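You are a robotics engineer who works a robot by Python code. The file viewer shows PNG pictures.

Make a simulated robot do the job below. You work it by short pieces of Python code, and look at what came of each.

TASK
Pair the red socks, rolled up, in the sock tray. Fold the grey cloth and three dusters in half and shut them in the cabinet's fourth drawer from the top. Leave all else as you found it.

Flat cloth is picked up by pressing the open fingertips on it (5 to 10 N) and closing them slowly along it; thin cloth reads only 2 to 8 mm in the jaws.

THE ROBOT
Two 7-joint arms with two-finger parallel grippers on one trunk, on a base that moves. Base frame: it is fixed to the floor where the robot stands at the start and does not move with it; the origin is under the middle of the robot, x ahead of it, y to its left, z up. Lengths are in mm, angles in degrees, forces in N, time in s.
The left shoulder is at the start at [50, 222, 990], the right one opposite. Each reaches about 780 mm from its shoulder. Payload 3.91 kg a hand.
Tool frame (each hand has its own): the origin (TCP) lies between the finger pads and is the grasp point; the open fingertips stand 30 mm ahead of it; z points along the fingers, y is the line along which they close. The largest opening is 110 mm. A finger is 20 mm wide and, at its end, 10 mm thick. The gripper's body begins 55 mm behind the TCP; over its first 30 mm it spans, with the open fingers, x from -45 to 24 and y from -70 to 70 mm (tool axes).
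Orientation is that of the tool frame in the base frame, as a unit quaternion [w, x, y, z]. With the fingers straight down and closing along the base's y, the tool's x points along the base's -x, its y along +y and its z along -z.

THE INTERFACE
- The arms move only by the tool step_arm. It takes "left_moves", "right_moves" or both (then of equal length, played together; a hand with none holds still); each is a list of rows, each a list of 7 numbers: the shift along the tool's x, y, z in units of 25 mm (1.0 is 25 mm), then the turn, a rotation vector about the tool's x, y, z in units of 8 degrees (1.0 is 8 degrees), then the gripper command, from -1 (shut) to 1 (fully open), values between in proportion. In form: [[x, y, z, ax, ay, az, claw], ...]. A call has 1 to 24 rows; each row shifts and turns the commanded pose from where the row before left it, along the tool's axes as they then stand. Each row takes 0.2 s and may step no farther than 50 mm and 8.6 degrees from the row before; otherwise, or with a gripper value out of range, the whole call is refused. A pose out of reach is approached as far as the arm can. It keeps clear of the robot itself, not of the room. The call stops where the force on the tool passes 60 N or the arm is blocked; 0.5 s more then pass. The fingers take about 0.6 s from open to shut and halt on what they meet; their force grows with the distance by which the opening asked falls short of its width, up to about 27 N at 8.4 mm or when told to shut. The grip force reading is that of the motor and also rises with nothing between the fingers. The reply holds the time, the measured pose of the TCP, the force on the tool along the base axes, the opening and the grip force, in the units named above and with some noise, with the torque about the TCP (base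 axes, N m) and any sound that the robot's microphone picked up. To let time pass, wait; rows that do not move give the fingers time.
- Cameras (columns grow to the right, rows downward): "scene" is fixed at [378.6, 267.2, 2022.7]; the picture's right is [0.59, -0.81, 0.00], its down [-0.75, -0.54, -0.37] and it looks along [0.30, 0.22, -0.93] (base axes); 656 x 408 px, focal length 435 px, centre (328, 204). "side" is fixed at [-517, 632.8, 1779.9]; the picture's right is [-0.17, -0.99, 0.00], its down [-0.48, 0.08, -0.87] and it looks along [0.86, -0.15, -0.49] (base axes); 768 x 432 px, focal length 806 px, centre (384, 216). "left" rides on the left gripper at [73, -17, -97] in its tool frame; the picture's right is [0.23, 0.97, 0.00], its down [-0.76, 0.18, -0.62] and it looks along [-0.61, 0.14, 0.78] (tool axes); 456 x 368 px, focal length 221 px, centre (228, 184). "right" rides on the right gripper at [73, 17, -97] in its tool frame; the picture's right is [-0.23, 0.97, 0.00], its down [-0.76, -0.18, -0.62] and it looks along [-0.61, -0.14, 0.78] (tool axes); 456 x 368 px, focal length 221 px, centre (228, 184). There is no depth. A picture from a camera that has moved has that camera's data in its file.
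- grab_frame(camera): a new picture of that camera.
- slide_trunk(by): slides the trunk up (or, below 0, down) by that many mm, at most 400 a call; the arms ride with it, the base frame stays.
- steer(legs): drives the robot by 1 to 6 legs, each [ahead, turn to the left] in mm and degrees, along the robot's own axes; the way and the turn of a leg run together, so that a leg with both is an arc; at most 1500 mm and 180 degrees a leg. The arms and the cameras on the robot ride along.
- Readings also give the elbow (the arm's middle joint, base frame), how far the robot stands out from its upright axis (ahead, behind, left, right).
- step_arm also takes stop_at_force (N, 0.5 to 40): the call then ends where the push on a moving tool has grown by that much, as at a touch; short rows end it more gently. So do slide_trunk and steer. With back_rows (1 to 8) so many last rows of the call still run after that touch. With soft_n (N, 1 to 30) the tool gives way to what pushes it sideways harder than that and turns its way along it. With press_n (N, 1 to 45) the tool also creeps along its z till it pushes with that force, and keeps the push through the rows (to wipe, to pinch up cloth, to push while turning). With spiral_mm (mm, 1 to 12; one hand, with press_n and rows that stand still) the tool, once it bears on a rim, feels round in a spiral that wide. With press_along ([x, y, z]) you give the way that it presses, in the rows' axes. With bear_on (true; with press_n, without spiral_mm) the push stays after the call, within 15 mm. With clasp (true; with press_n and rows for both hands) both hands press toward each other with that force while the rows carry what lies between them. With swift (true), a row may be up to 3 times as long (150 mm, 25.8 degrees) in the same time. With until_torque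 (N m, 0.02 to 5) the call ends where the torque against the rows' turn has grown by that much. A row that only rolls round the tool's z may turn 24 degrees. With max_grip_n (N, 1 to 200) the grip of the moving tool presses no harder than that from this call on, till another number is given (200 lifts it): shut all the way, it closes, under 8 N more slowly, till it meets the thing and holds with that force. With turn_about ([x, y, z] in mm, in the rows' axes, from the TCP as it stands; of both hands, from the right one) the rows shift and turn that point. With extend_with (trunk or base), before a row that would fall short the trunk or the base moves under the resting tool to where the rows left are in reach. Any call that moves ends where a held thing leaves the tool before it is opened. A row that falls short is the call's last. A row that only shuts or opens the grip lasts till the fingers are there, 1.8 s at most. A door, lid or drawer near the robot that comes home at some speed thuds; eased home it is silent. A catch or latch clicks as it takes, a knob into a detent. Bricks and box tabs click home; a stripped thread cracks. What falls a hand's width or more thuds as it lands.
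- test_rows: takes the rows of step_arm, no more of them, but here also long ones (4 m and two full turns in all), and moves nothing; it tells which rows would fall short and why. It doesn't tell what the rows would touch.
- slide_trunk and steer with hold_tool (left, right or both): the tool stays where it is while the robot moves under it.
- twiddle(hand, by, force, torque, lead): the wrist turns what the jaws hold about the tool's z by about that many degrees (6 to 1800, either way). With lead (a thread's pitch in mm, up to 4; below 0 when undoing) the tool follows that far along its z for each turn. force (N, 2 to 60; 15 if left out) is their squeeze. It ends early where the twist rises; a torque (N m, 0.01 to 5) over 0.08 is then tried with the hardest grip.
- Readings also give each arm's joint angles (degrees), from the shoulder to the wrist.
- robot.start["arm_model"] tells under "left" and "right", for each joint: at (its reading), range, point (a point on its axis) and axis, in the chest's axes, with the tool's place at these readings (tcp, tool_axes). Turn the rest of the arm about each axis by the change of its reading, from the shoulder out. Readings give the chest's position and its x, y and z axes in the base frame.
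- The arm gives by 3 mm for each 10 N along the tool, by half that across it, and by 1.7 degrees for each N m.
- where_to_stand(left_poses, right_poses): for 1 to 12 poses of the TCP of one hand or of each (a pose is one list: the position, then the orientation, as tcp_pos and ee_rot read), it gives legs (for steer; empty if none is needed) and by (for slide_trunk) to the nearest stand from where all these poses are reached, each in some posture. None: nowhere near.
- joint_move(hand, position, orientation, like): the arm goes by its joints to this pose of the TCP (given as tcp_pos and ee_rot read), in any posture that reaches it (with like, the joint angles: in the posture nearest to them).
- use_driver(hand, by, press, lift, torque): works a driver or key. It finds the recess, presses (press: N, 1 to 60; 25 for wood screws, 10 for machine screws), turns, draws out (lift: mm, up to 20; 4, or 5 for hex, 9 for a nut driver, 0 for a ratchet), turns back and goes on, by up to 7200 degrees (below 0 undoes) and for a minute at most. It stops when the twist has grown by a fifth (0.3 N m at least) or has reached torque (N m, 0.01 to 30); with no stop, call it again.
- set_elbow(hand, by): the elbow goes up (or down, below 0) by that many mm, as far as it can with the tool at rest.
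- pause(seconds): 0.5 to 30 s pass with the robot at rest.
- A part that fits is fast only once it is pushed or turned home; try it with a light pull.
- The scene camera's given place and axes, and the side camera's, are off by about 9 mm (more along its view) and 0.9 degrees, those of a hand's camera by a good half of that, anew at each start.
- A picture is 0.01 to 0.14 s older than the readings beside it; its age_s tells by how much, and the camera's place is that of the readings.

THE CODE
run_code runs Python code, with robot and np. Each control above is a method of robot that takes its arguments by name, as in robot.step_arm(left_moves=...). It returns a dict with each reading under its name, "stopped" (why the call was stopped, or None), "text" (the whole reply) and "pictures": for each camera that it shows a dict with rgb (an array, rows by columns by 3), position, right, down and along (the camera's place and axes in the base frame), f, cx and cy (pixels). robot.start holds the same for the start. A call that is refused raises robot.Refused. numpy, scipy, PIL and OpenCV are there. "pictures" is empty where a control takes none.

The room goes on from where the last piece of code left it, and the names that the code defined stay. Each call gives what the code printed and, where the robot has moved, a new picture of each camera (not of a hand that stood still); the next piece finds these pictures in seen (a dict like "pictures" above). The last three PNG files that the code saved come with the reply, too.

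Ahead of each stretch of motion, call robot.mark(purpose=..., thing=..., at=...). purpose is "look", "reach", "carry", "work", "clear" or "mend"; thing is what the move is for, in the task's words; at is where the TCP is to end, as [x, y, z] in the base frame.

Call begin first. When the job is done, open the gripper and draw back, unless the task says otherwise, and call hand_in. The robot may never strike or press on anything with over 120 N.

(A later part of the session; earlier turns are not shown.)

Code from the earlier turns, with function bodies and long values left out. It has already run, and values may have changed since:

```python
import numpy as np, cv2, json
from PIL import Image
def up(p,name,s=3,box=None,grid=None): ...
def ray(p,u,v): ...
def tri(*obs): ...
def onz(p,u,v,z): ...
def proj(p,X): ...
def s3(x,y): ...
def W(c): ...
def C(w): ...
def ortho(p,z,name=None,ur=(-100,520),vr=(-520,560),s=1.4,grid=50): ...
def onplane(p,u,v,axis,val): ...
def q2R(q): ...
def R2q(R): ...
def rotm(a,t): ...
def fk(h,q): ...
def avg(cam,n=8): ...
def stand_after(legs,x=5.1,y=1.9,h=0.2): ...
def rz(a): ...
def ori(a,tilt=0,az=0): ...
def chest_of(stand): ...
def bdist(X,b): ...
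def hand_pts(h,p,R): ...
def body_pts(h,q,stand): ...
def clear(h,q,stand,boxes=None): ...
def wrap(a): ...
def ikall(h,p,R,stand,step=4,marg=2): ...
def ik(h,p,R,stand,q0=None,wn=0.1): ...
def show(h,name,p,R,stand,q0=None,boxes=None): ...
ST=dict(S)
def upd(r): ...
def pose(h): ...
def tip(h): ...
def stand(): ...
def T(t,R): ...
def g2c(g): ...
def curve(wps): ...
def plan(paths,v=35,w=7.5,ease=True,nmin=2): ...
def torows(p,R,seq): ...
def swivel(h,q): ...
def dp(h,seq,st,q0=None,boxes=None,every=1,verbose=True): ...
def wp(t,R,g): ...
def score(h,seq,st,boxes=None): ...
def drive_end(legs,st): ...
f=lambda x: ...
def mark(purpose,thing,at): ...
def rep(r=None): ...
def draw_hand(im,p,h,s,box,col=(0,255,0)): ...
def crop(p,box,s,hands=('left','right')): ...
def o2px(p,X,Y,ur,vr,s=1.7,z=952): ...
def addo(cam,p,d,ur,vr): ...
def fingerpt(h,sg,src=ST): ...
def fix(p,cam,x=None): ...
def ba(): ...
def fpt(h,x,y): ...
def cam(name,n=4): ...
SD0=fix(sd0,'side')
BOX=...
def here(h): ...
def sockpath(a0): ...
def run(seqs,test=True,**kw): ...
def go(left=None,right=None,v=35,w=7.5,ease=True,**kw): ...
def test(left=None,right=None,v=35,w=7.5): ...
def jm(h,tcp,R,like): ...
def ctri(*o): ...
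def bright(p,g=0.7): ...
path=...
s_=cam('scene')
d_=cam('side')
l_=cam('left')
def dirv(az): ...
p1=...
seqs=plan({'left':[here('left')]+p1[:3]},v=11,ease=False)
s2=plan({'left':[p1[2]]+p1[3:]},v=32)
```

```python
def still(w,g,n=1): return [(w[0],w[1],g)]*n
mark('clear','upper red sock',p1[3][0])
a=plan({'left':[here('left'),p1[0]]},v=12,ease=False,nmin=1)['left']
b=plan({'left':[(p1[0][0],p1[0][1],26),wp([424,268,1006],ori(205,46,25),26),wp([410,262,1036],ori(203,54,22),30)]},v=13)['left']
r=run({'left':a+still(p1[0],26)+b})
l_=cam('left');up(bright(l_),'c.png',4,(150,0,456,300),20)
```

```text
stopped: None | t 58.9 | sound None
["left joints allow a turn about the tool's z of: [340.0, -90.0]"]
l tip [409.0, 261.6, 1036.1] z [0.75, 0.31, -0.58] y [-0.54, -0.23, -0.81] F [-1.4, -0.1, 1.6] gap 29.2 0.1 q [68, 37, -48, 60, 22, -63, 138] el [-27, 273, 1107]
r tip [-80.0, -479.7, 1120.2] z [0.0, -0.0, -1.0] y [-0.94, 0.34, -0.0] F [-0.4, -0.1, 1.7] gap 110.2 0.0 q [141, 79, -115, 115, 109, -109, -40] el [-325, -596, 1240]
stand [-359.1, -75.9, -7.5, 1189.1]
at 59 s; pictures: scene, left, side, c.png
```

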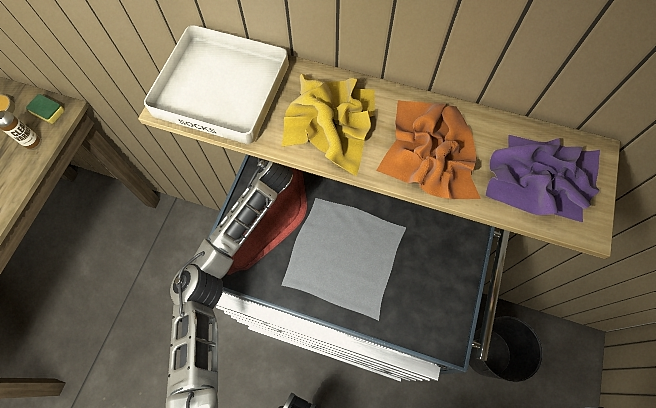

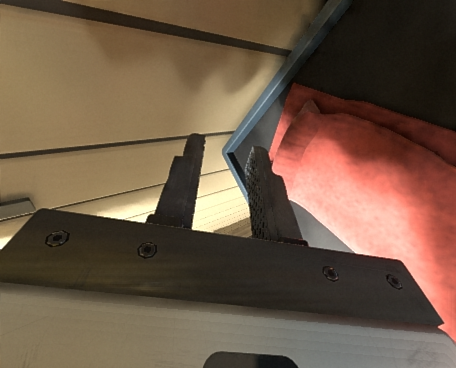

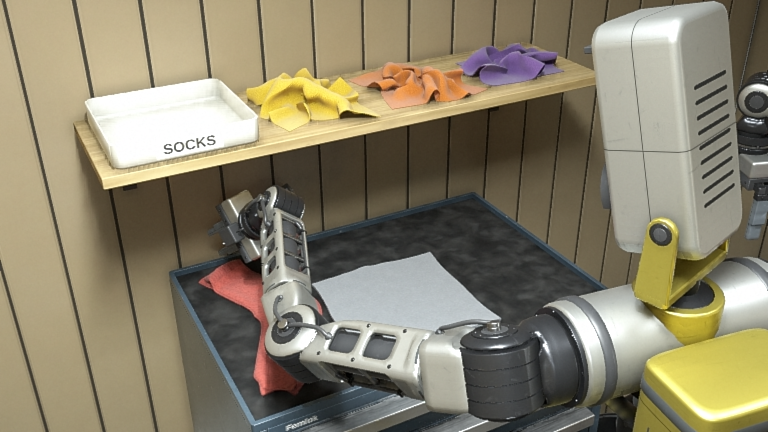

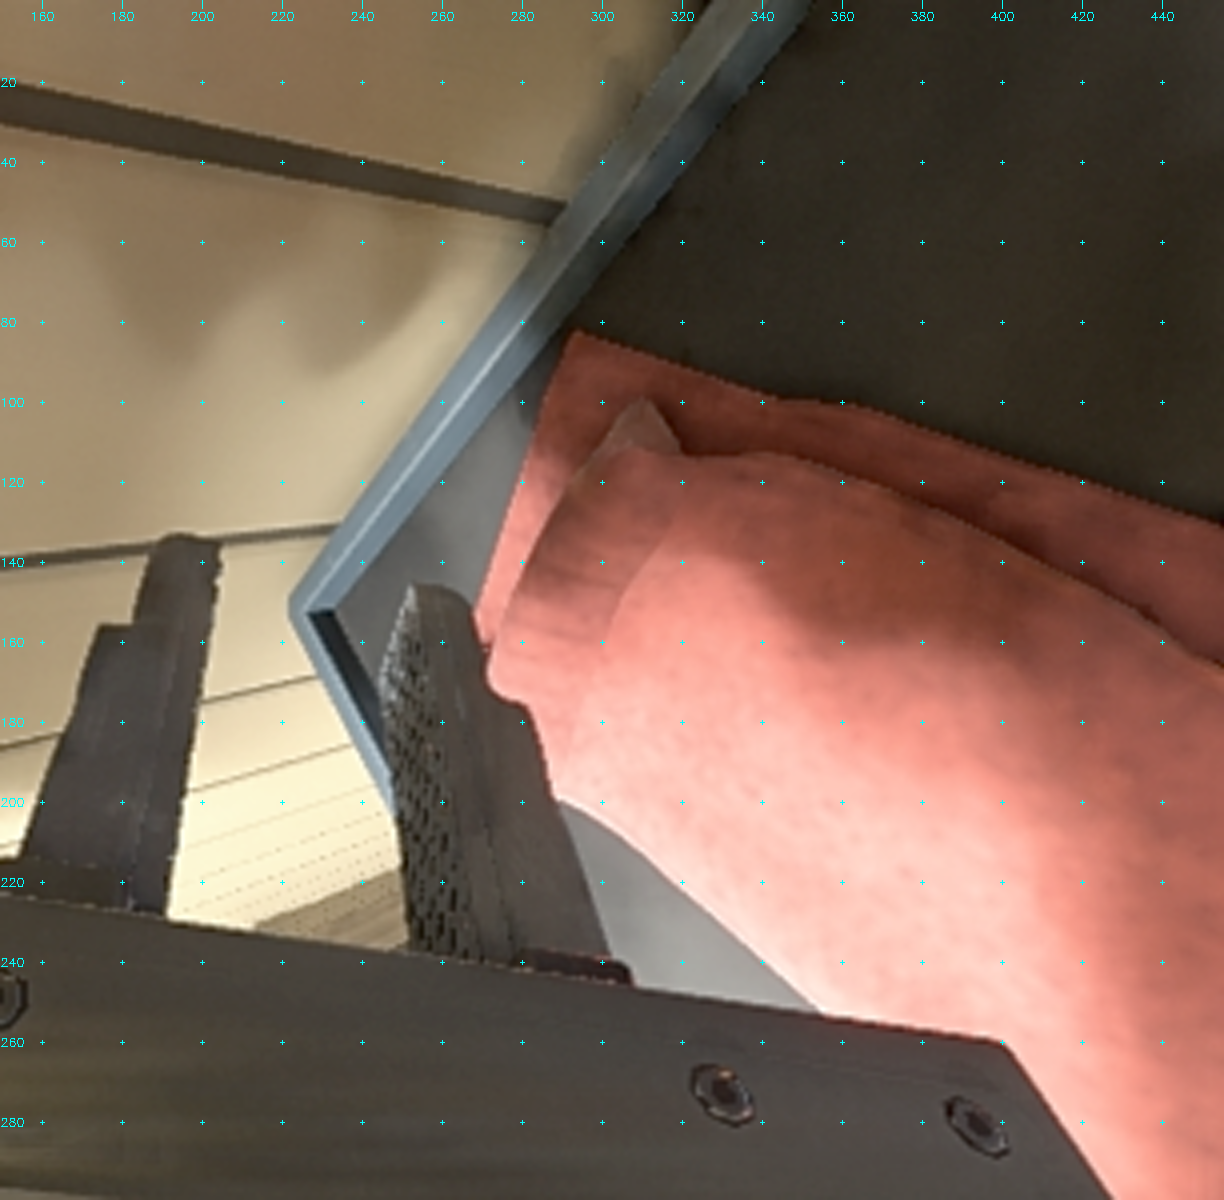

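```python
path=[wp([280,240,1056],ori(190,49,10),42),wp([140,252,1042],ori(165,24,-15),42),wp([64,274,992],ori(151,6,-29),42)]
mark('reach','toes of both red socks',path[-1][0])
r=go(left=path,v=33)
def views(h='left',box=(60,20,400,300),ur=(-30,400),vr=(60,400),z=965):
    global s_,d_,l_,r_
    s_=cam('scene',3);d_=cam('side',3);p=cam(h,3)
    if h=='left': l_=p
    else: r_=p
    ortho(s_,z,'a.png',ur,vr,2.4);up(d_,'b.png',4,(180,200,420,420),20);up(p,'c.png',4,box,20)
views()
```

```text
stopped: None | t 61.9 | sound None
["left joints allow a turn about the tool's z of: [260.0, -70.0]"]
l tip [63.7, 273.7, 991.9] z [0.09, -0.06, -0.99] y [-0.87, 0.48, -0.11] F [-0.5, 0.4, 3.2] gap 40.5 0.0 q [44, 86, -38, 113, 89, -90, 94] el [-207, 427, 1177]
r tip [-79.9, -479.8, 1120.2] z [0.01, -0.0, -1.0] y [-0.94, 0.34, -0.01] F [-0.4, -0.2, 1.2] gap 110.2 0.0 q [141, 80, -115, 116, 109, -109, -40] el [-325, -596, 1241]
stand [-359.2, -76.0, -7.5, 1190.5]
at 62 s; pictures: scene, left, side, a.png, b.png, c.png
```

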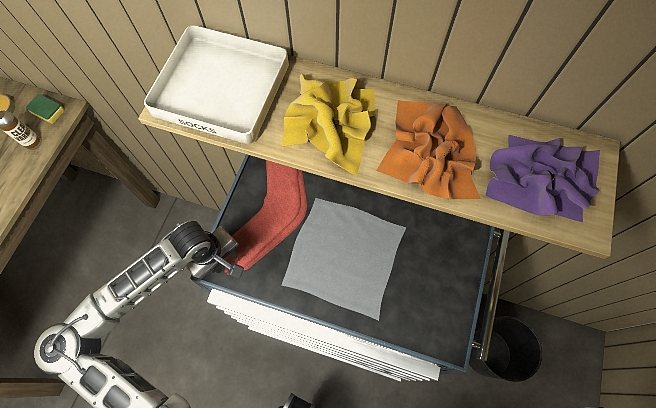

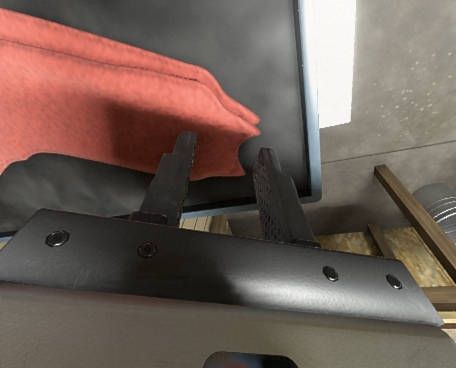

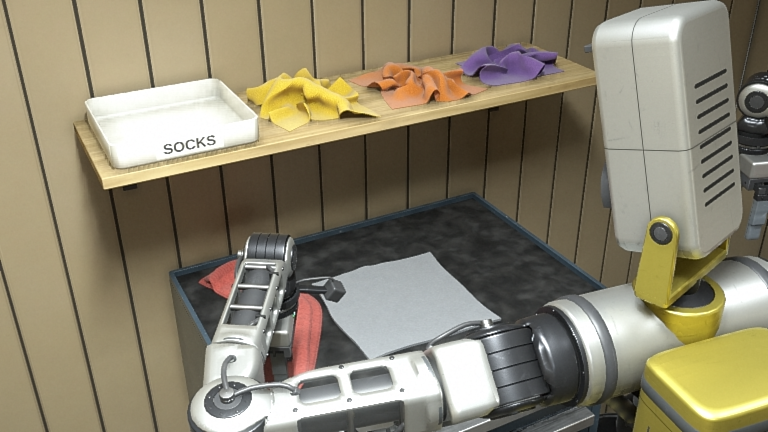

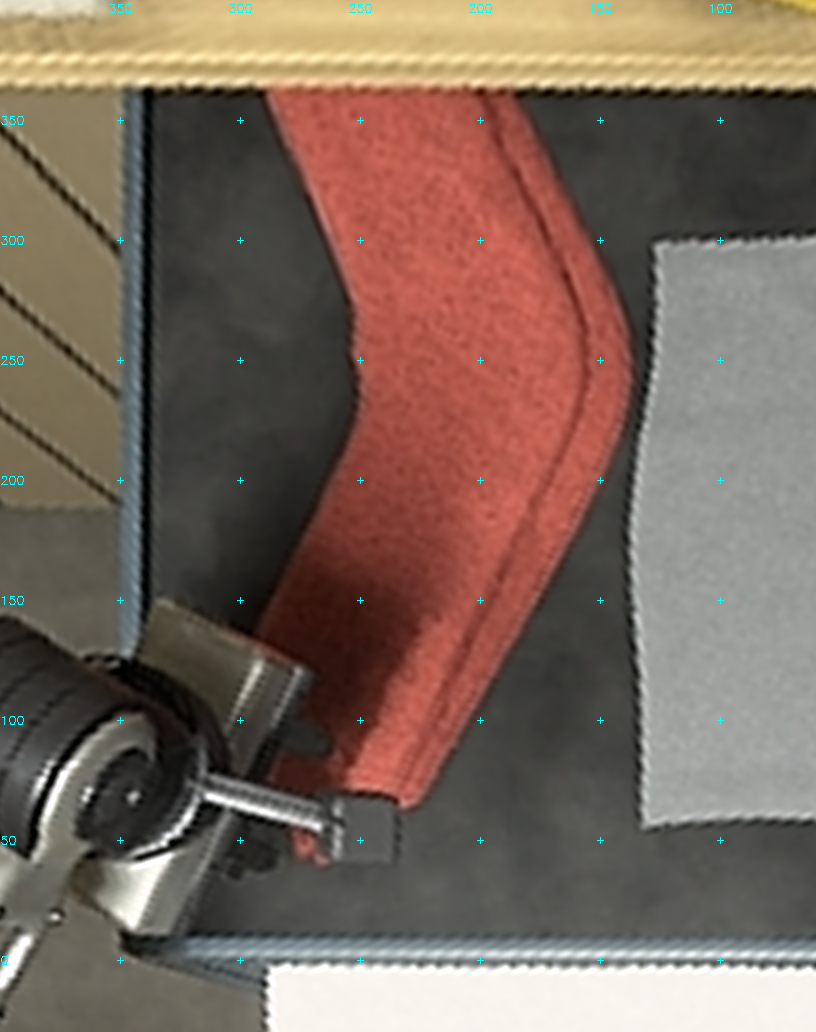

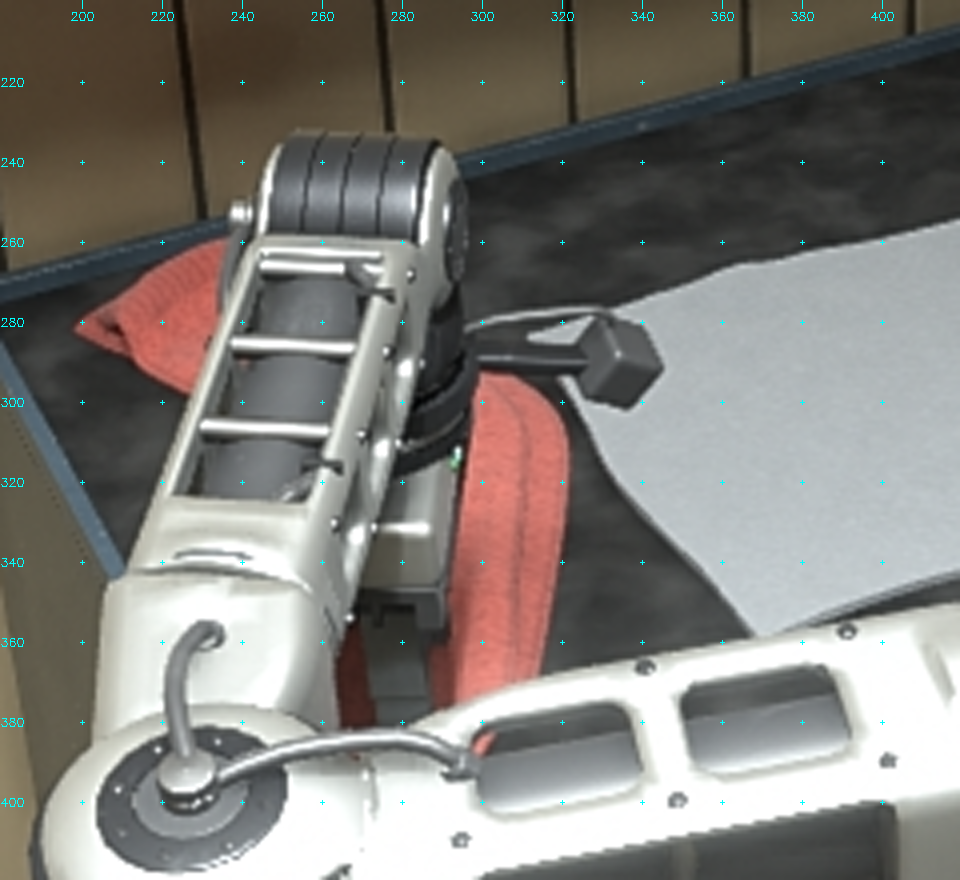

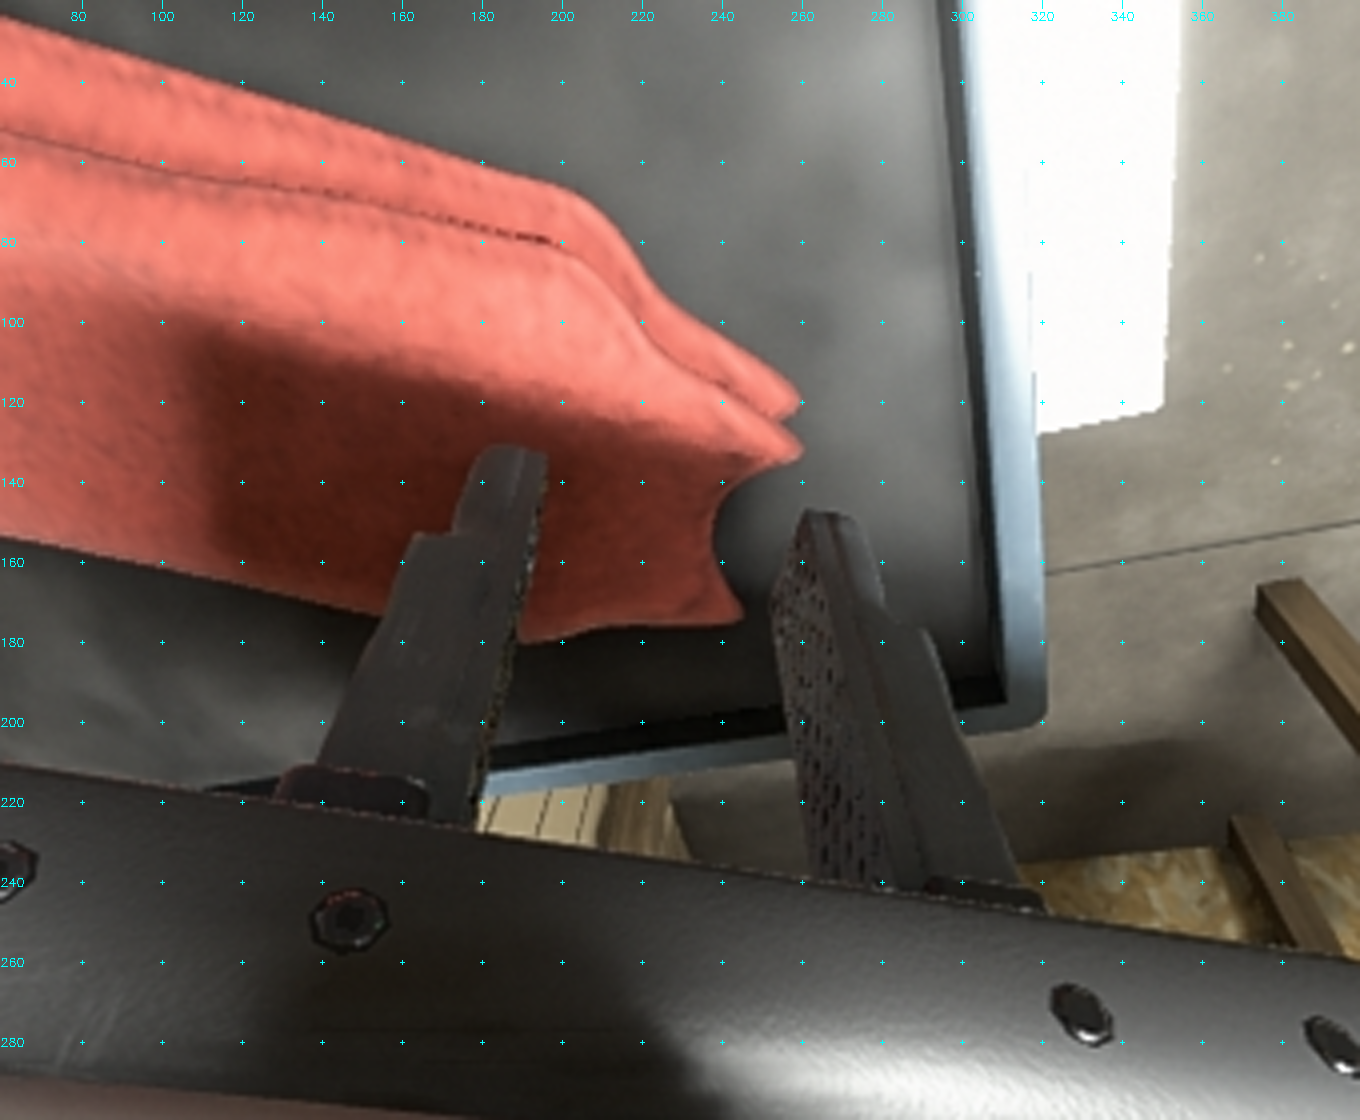

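```python
for n,(u,v,z) in dict(notch=(238,152,966),tipR_top=(260,132,964),tipL=(245,174,963),tipR_bot=(260,121,960),shR=(205,68,962),shL=(190,180,963),rim=(308,195,969)).items(): print(n,C(onz(l_,u,v,z)).round(1))
ortho(l_,965,'a.png',(0,260),(130,360),4,25)
```

```text
notch [ 61.5 287.9 966. ]
tipR_top [ 41.8 276.2 964. ]
tipL [ 61.4 311.3 963. ]
tipR_bot [ 40.5 269.5 960. ]
shR [ 68.1 225.6 962. ]
shL [111.3 307.6 963. ]
rim [ 12.8 339.2 969. ]
at 62 s; pictures: a.png
```

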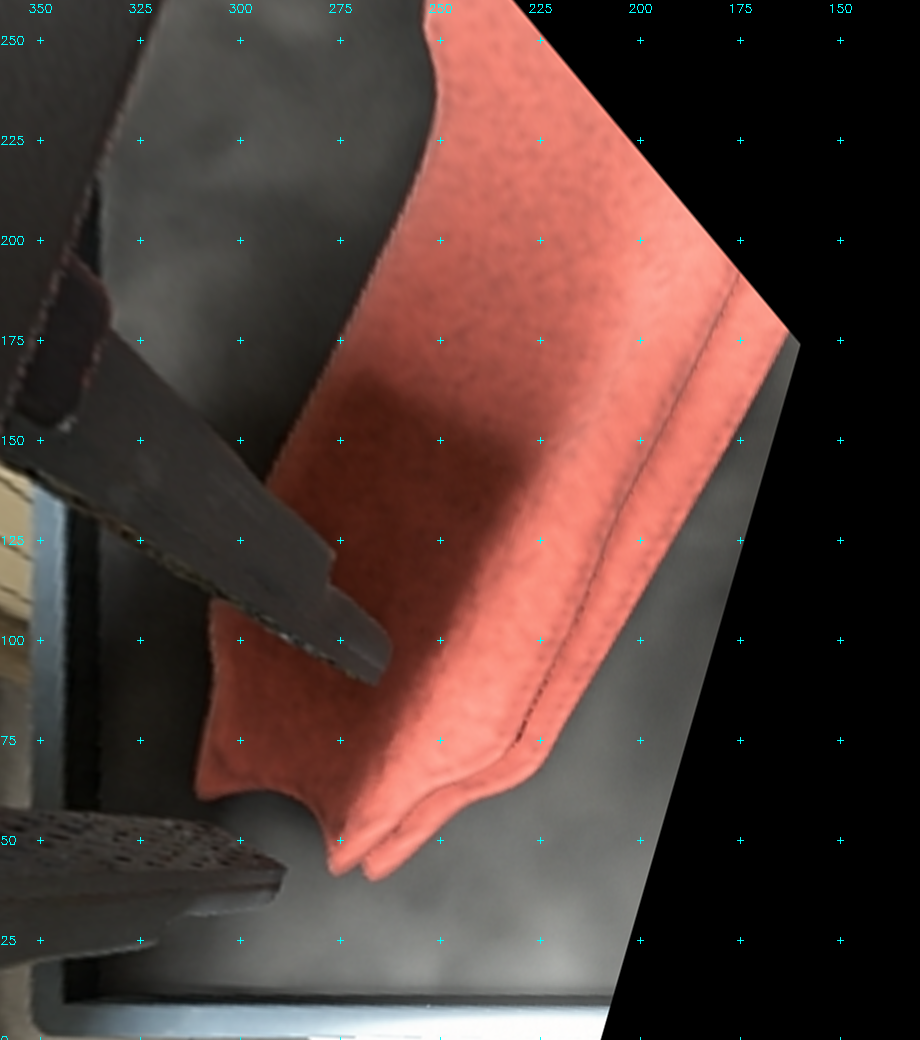

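```python
ZM=959.5
def pinchpose(F,az,g,t,a):
    """front fingertip's inner edge at F, gap g, lean t toward az"""
    R=ori(a,t,az);yf=dirv(az)*np.cos(np.radians(t))+np.array([0,0,np.sin(np.radians(t))])
    return wp(np.array(F)-yf*g/2,R,g)
def lean(h,g,mx=22): return min(mx,np.degrees(np.arcsin(min(1,h/(g+10)))))
E=np.array([61,286,0.]);az=-28;a=az+180;h=6.0
F=E+dirv(az)*34+[0,0,ZM+h]
mark('reach','toes of both red socks',pinchpose(F,az,41,lean(h,41),a)[0])
w0=pinchpose(F,az,41,lean(h,41),a);w1=pinchpose(F+[0,0,9],az,41,lean(h,41),a)
r=go(left=[w1,pinchpose(F+[0,0,1.5],az,41,lean(h,41),a)],v=12)
r=robot.step_arm(left_moves=[[0,0,0,0,0,0,g2c(41)]]*5,press_n=8);rep(r)
l_=cam('left',3);up(l_,'c.png',4,(60,20,400,300),20)
```

```text
stopped: None | t 63.1 | sound None
["left joints allow a turn about the tool's z of: [260.0, -70.0]"]
l tip [73.2, 280.0, 964.2] z [0.1, -0.05, -0.99] y [-0.88, 0.47, -0.11] F [-1.1, -0.3, 2.9] gap 40.5 0.1 q [41, 85, -40, 111, 86, -86, 94] el [-205, 426, 1171]
r tip [-79.9, -479.8, 1120.2] z [0.01, -0.0, -1.0] y [-0.94, 0.34, -0.01] F [-0.3, -0.0, 1.2] gap 110.2 0.1 q [141, 80, -115, 116, 109, -109, -40] el [-325, -596, 1241]
stand [-359.1, -76.0, -7.5, 1190.5]
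stopped: None | t 64.4 | sound None
["left joints allow a turn about the tool's z of: [260.0, -70.0]"]
l tip [73.3, 279.7, 963.4] z [0.1, -0.05, -0.99] y [-0.88, 0.47, -0.11] F [-0.7, -0.1, 9.4] gap 40.5 0.1 q [41, 85, -40, 111, 86, -86, 94] el [-204, 426, 1171]
r tip [-80.2, -480.0, 1120.1] z [0.01, -0.0, -1.0] y [-0.94, 0.34, -0.01] F [-0.3, -0.0, 1.2] gap 110.2 0.1 q [141, 80, -115, 116, 109, -109, -40] el [-325, -596, 1241]
stand [-359.4, -76.3, -7.5, 1190.5]
at 64 s; pictures: scene, left, side, c.png
```

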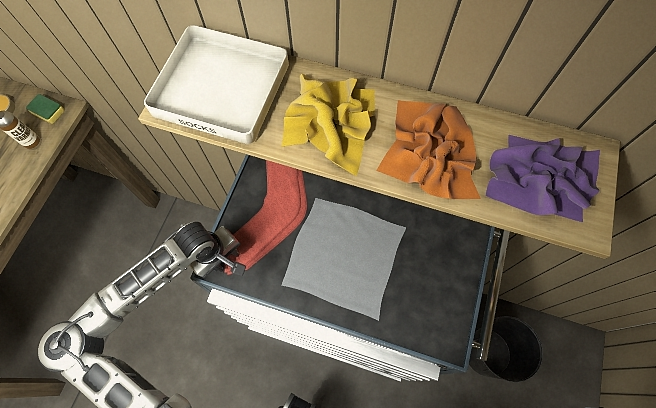

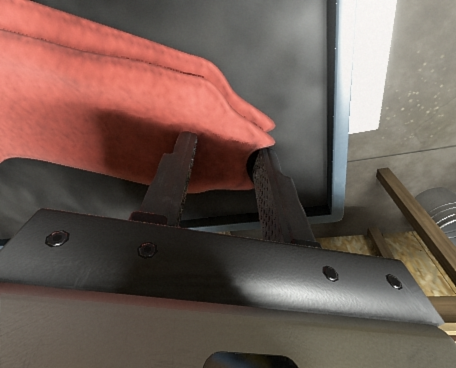

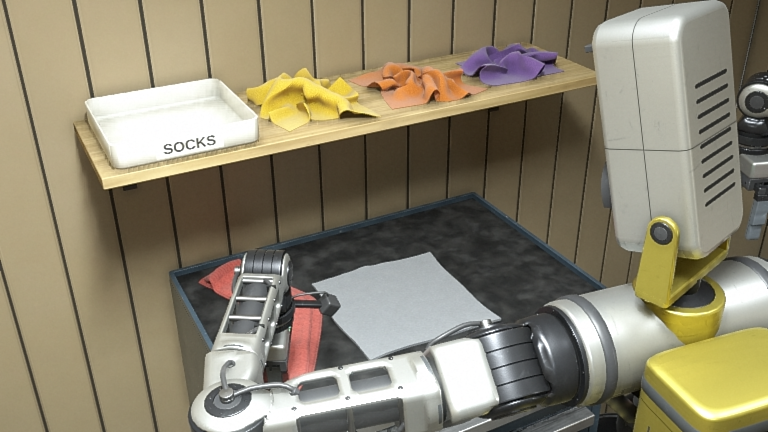

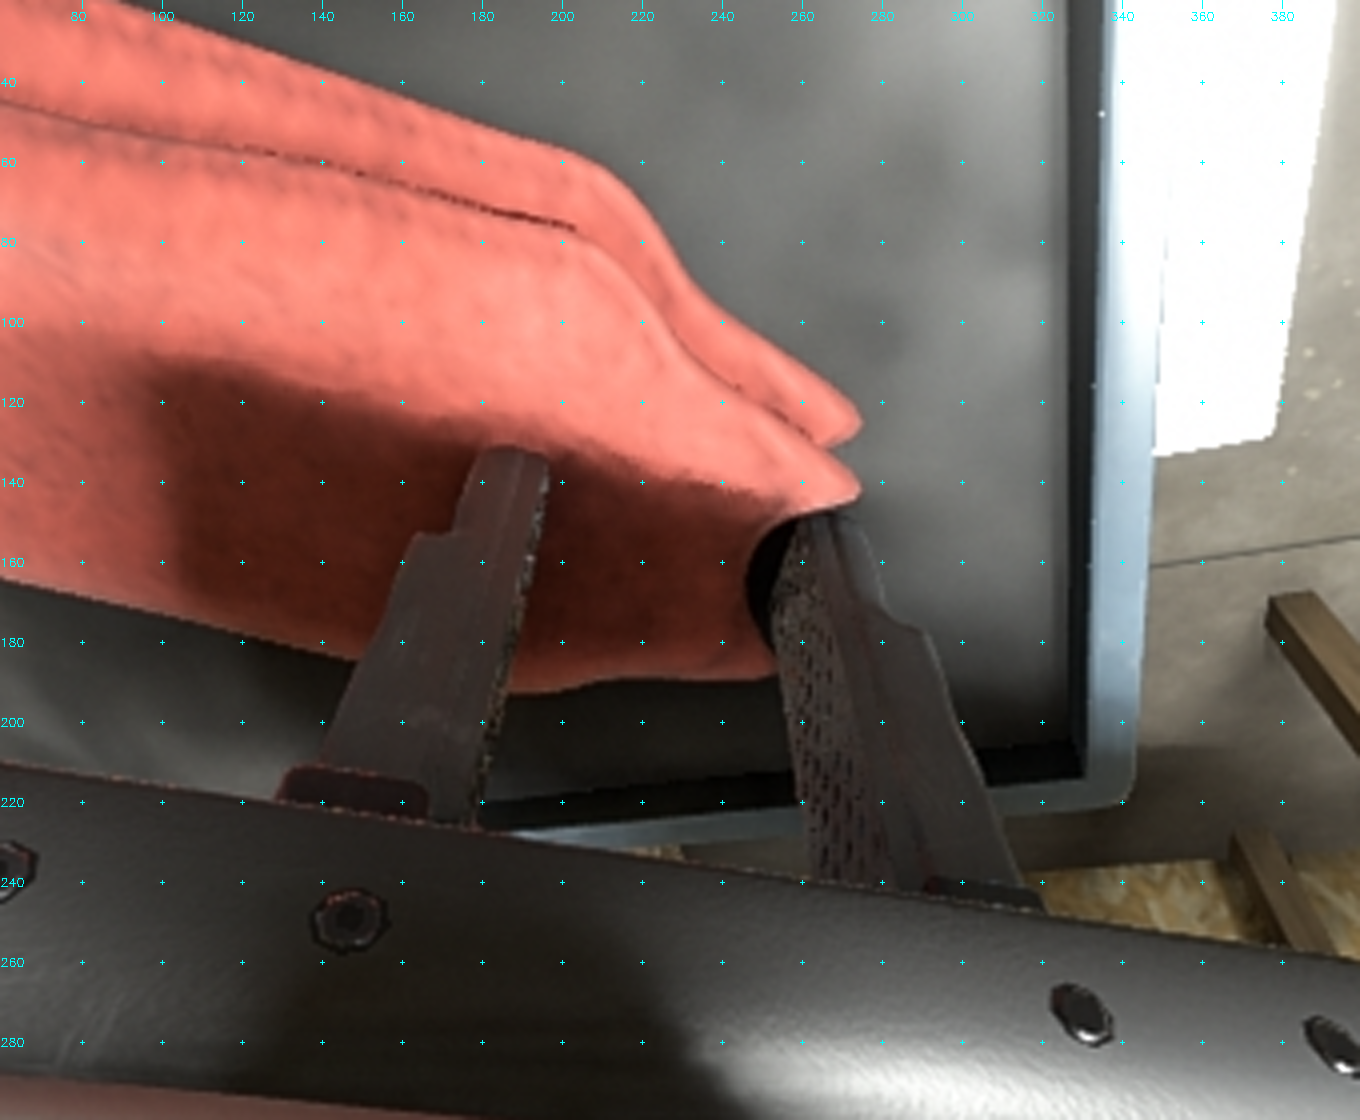

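```python
def closeseq(F,az,a,h,gaps,mx=20):
    seq=[pinchpose(F,az,max(g,8),lean(h,max(g,8),mx),a)[:2]+(g,) for g in gaps];return seq
p,R=pose('left');Fnow=tip('left')-R[:,1]*41/2;print(Fnow)
mark('work','roll the red socks',p)
seq=closeseq(Fnow,az,a,5.0,[36,31,26,21,16,11,6,0,0],14)
r=run({'left':seq},press_n=8)
l_=cam('left',3);up(l_,'c.png',4,(60,20,400,300),20)
```

```text
[ 91.32416787 270.16484088 965.74559697]
stopped: None | t 66.8 | sound None
["left joints allow a turn about the tool's z of: [260.0, -70.0]"]
l tip [89.0, 271.3, 963.0] z [0.22, -0.11, -0.97] y [-0.86, 0.45, -0.24] F [-1.1, 0.3, 7.3] gap 4.1 26.2 q [39, 88, -40, 112, 87, -75, 93] el [-215, 429, 1181]
r tip [-80.2, -480.0, 1120.2] z [0.01, -0.0, -1.0] y [-0.94, 0.34, -0.01] F [-0.6, 0.3, 1.5] gap 110.2 0.0 q [141, 80, -115, 116, 109, -109, -40] el [-325, -596, 1241]
stand [-359.5, -76.2, -7.5, 1190.5]
at 67 s; pictures: scene, left, side, c.png
```

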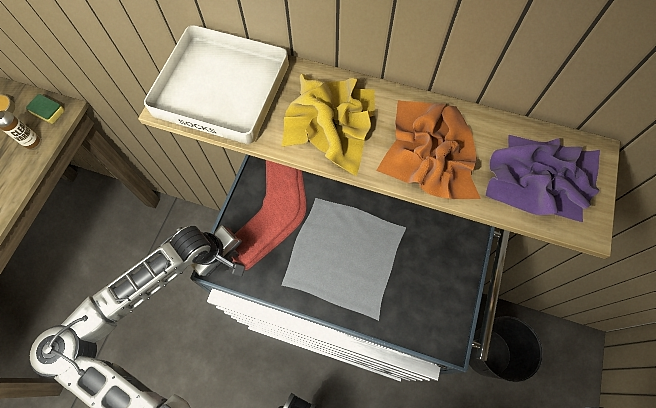

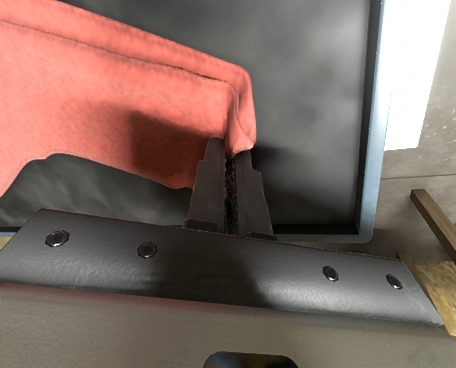

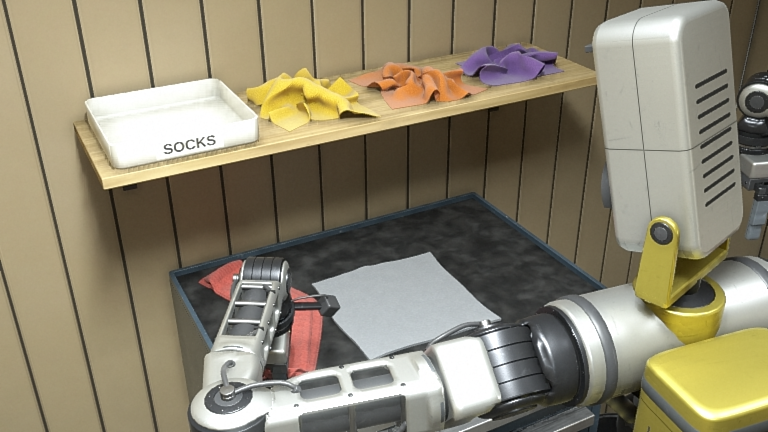

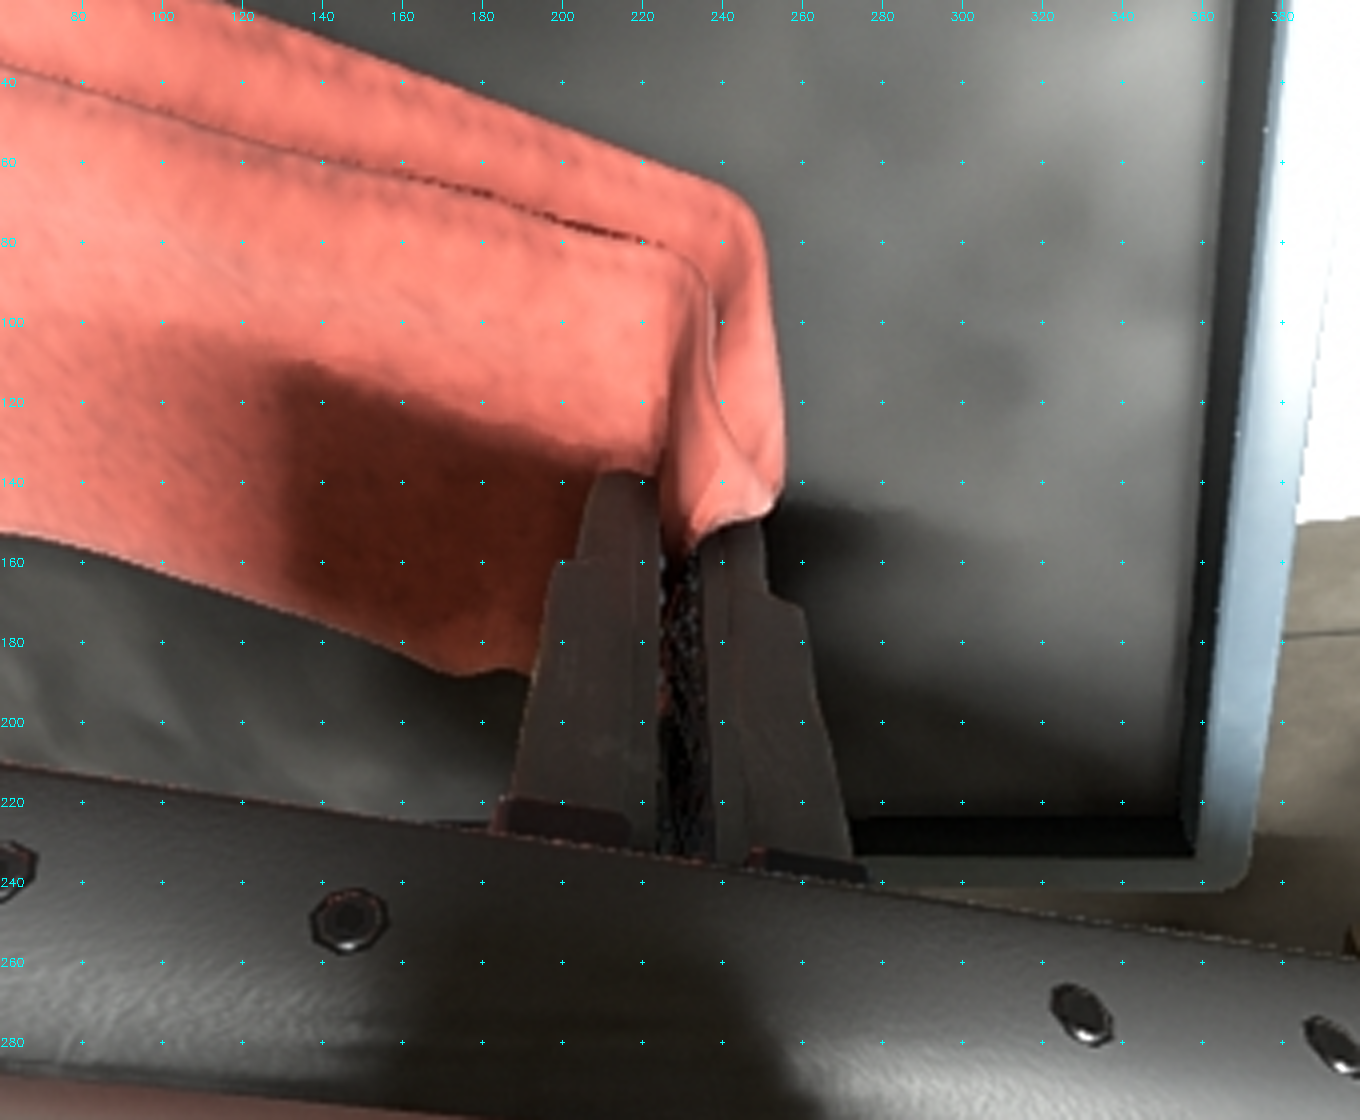

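```python
def arc(E,az,a,pts,g=0): return [wp(np.array([E[0],E[1],0])+dirv(az)*s+[0,0,ZM+hh],ori(a,t,az),g) for s,hh,t in pts]
path=arc(E,az,a,[(44,34,2),(72,50,-18),(100,27,-32)])
seqs=test(left=path,v=15,w=5)
qs=dp('left',seqs['left'],stand(),np.array(ST['left_joint angles']),every=2)
```

```text
11 rows: every row is in reach
0 [86, 273, 1000] [31, 83, -28, 111, 85, -84, 94] sw 83 {}
2 [98, 266, 1023] [56, 73, -45, 103, 83, -101, 95] sw 75 {}
4 [113, 258, 1033] [70, 65, -58, 94, 83, -111, 95] sw 74 {}
6 [131, 249, 1038] [90, 58, -85, 82, 90, -112, 94] sw 86 {'shelf': 13, 'tray': 43}
8 [150, 238, 1027] [97, 47, -101, 67, 96, -113, 89] sw 98 {'shelf': 16, 'tray': 49}
10 [163, 232, 1012] [99, 38, -114, 56, 103, -111, 84] sw 110 {'shelf': 35}
max joint step 15.0 min clear {'shelf': (6, 7), 'tray': (39, 7), 'top': (60, 10), 'handles': (101, 0), 'wall': (170, 10)}
at 67 s; pictures: scene, side
```

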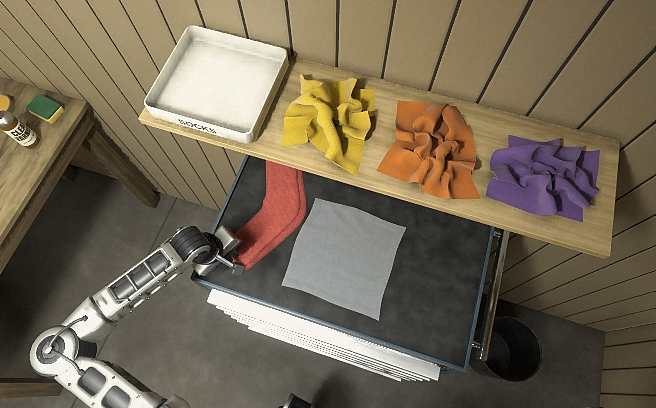

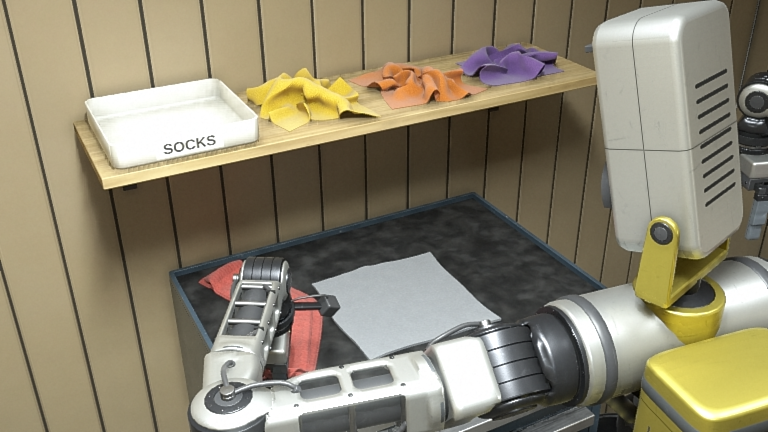

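```python
up(SD0,'a.png',10,(80,150,160,200),10)
d_=cam('side',3);q=np.array(ST['left_joint angles']);c,Rc=chest_of(stand());x,Rx,P,A=fk('left',q);wc=W(c+Rc@P[5])
im=cv2.resize(np.ascontiguousarray(d_['rgb'][230:400,200:360]),None,fx=6,fy=6,interpolation=cv2.INTER_CUBIC)
uv=(proj(d_,wc)-[200,230])*6;dist=(wc-d_['position'])@d_['along']
for rr in (35,48): cv2.circle(im,tuple(int(t) for t in uv),int(rr*d_['f']/dist*6),(0,255,0),1)
Image.fromarray(im).save('b.png')
print(onplane(SD0,103,179.5,0,226.3),onplane(SD0,104.5,189.3,0,226.3))
```

```text
[ 226.3  457.5 1286. ] [ 226.3  458.  1270.8]
at 67 s; pictures: a.png, b.png
```

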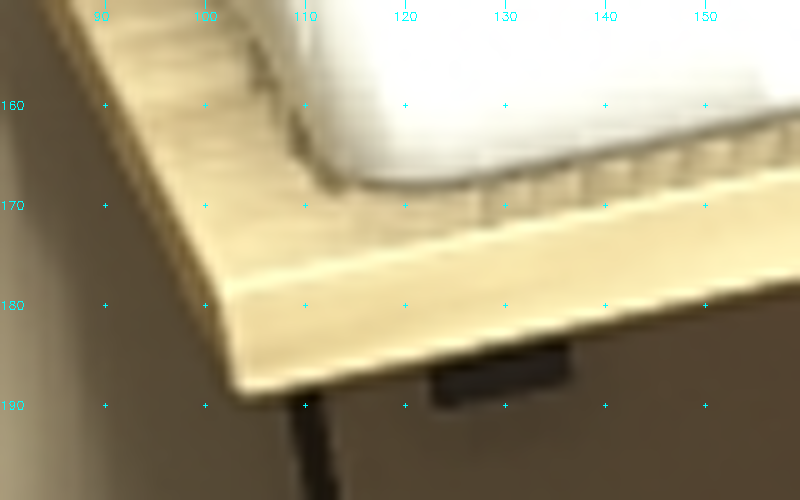

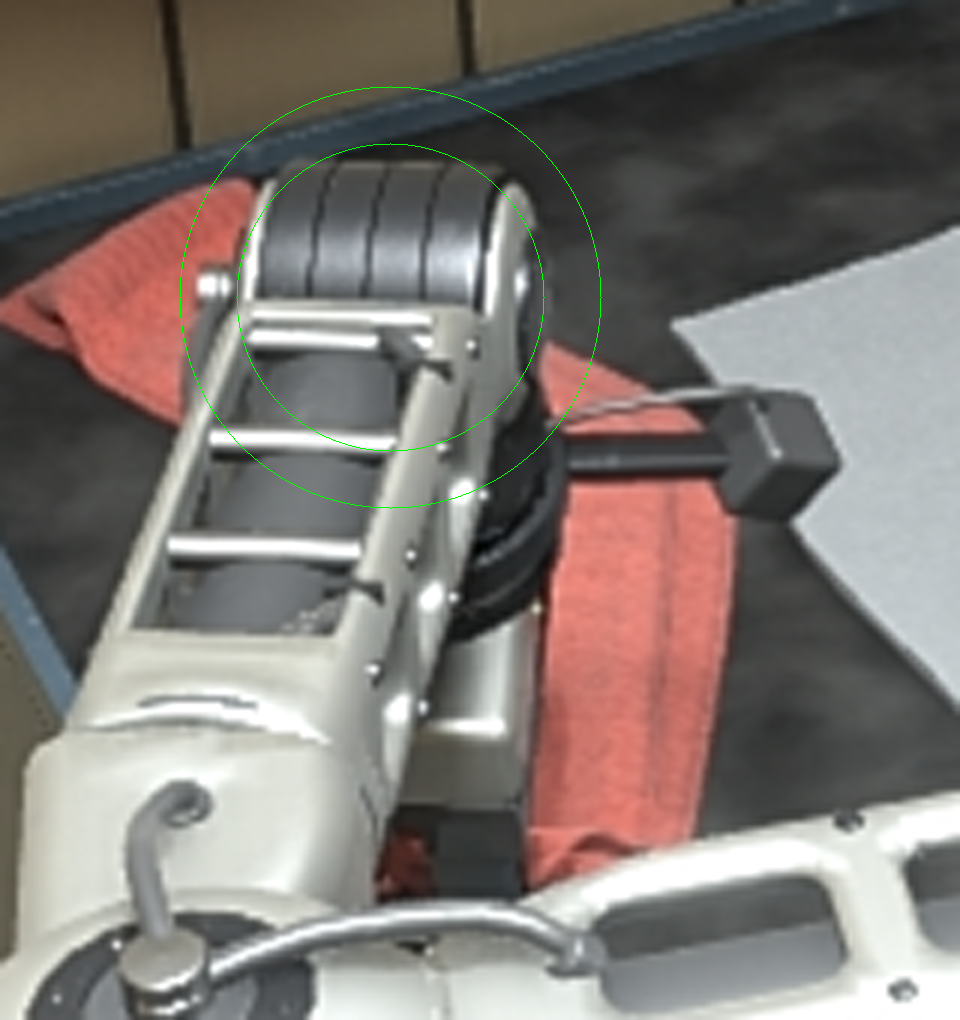

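```python
BOX['shelf']=([225,-442,1269],[470,459,1288]);BOX['top']=([-2,-331,0],[462,349,960])
def hand_pts(h,p,R):
    s=1 if h=='right' else -1;pts=[];rad=[]
    for z,(x0,x1) in ((-55,(-45,24)),(-85,(-45,24)),(-112,(-45,30))):
        for x in np.linspace(x0,x1,3):
            for y in np.linspace(-70,70,8): pts.append([x,y*(1 if z>-100 else .8),z]);rad.append(0)
    pts+=[[80,19*s,-106],[50,12*s,-116],[0,0,-135],[0,0,-190]];rad+=[20,12,38,40]
    return p+np.array(pts,float)@R.T,np.array(rad,float)
def body_pts(h,q,stand):
    c,Rc=chest_of(stand);x,R,P,A=fk(h,q);P=c+P@Rc.T
    X,r=hand_pts(h,c+Rc@x,Rc@R);t=np.linspace(0,1,10)[:,None]
    return np.vstack([X,P[1]+t*(P[3]-P[1]),P[3]+t*(P[5]-P[3])]),np.r_[r,[55]*10,np.linspace(54,38,10)]
path=arc(E,az,a,[(44,33,3),(71,47,-14),(98,27,-30)])
mark('work','roll the red socks',path[-1][0])
r=go(left=path,v=14,w=5)
views()
```

```text
stopped: None | t 69.5 | sound None
["left joints allow a turn about the tool's z of: [250.0, -80.0]"]
l tip [146.7, 240.4, 984.0] z [-0.44, 0.24, -0.87] y [-0.76, 0.41, 0.5] F [-3.1, 0.5, 3.7] gap 4.1 26.5 q [92, 42, -98, 60, 93, -115, 87] el [-24, 291, 1197]
r tip [-80.0, -479.7, 1120.2] z [0.0, -0.0, -1.0] y [-0.94, 0.34, -0.0] F [0.7, 0.1, 2.0] gap 110.2 0.0 q [142, 80, -116, 115, 109, -109, -40] el [-325, -596, 1241]
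stand [-359.2, -76.0, -7.5, 1190.2]
at 69 s; pictures: scene, left, side, a.png, b.png, c.png
```

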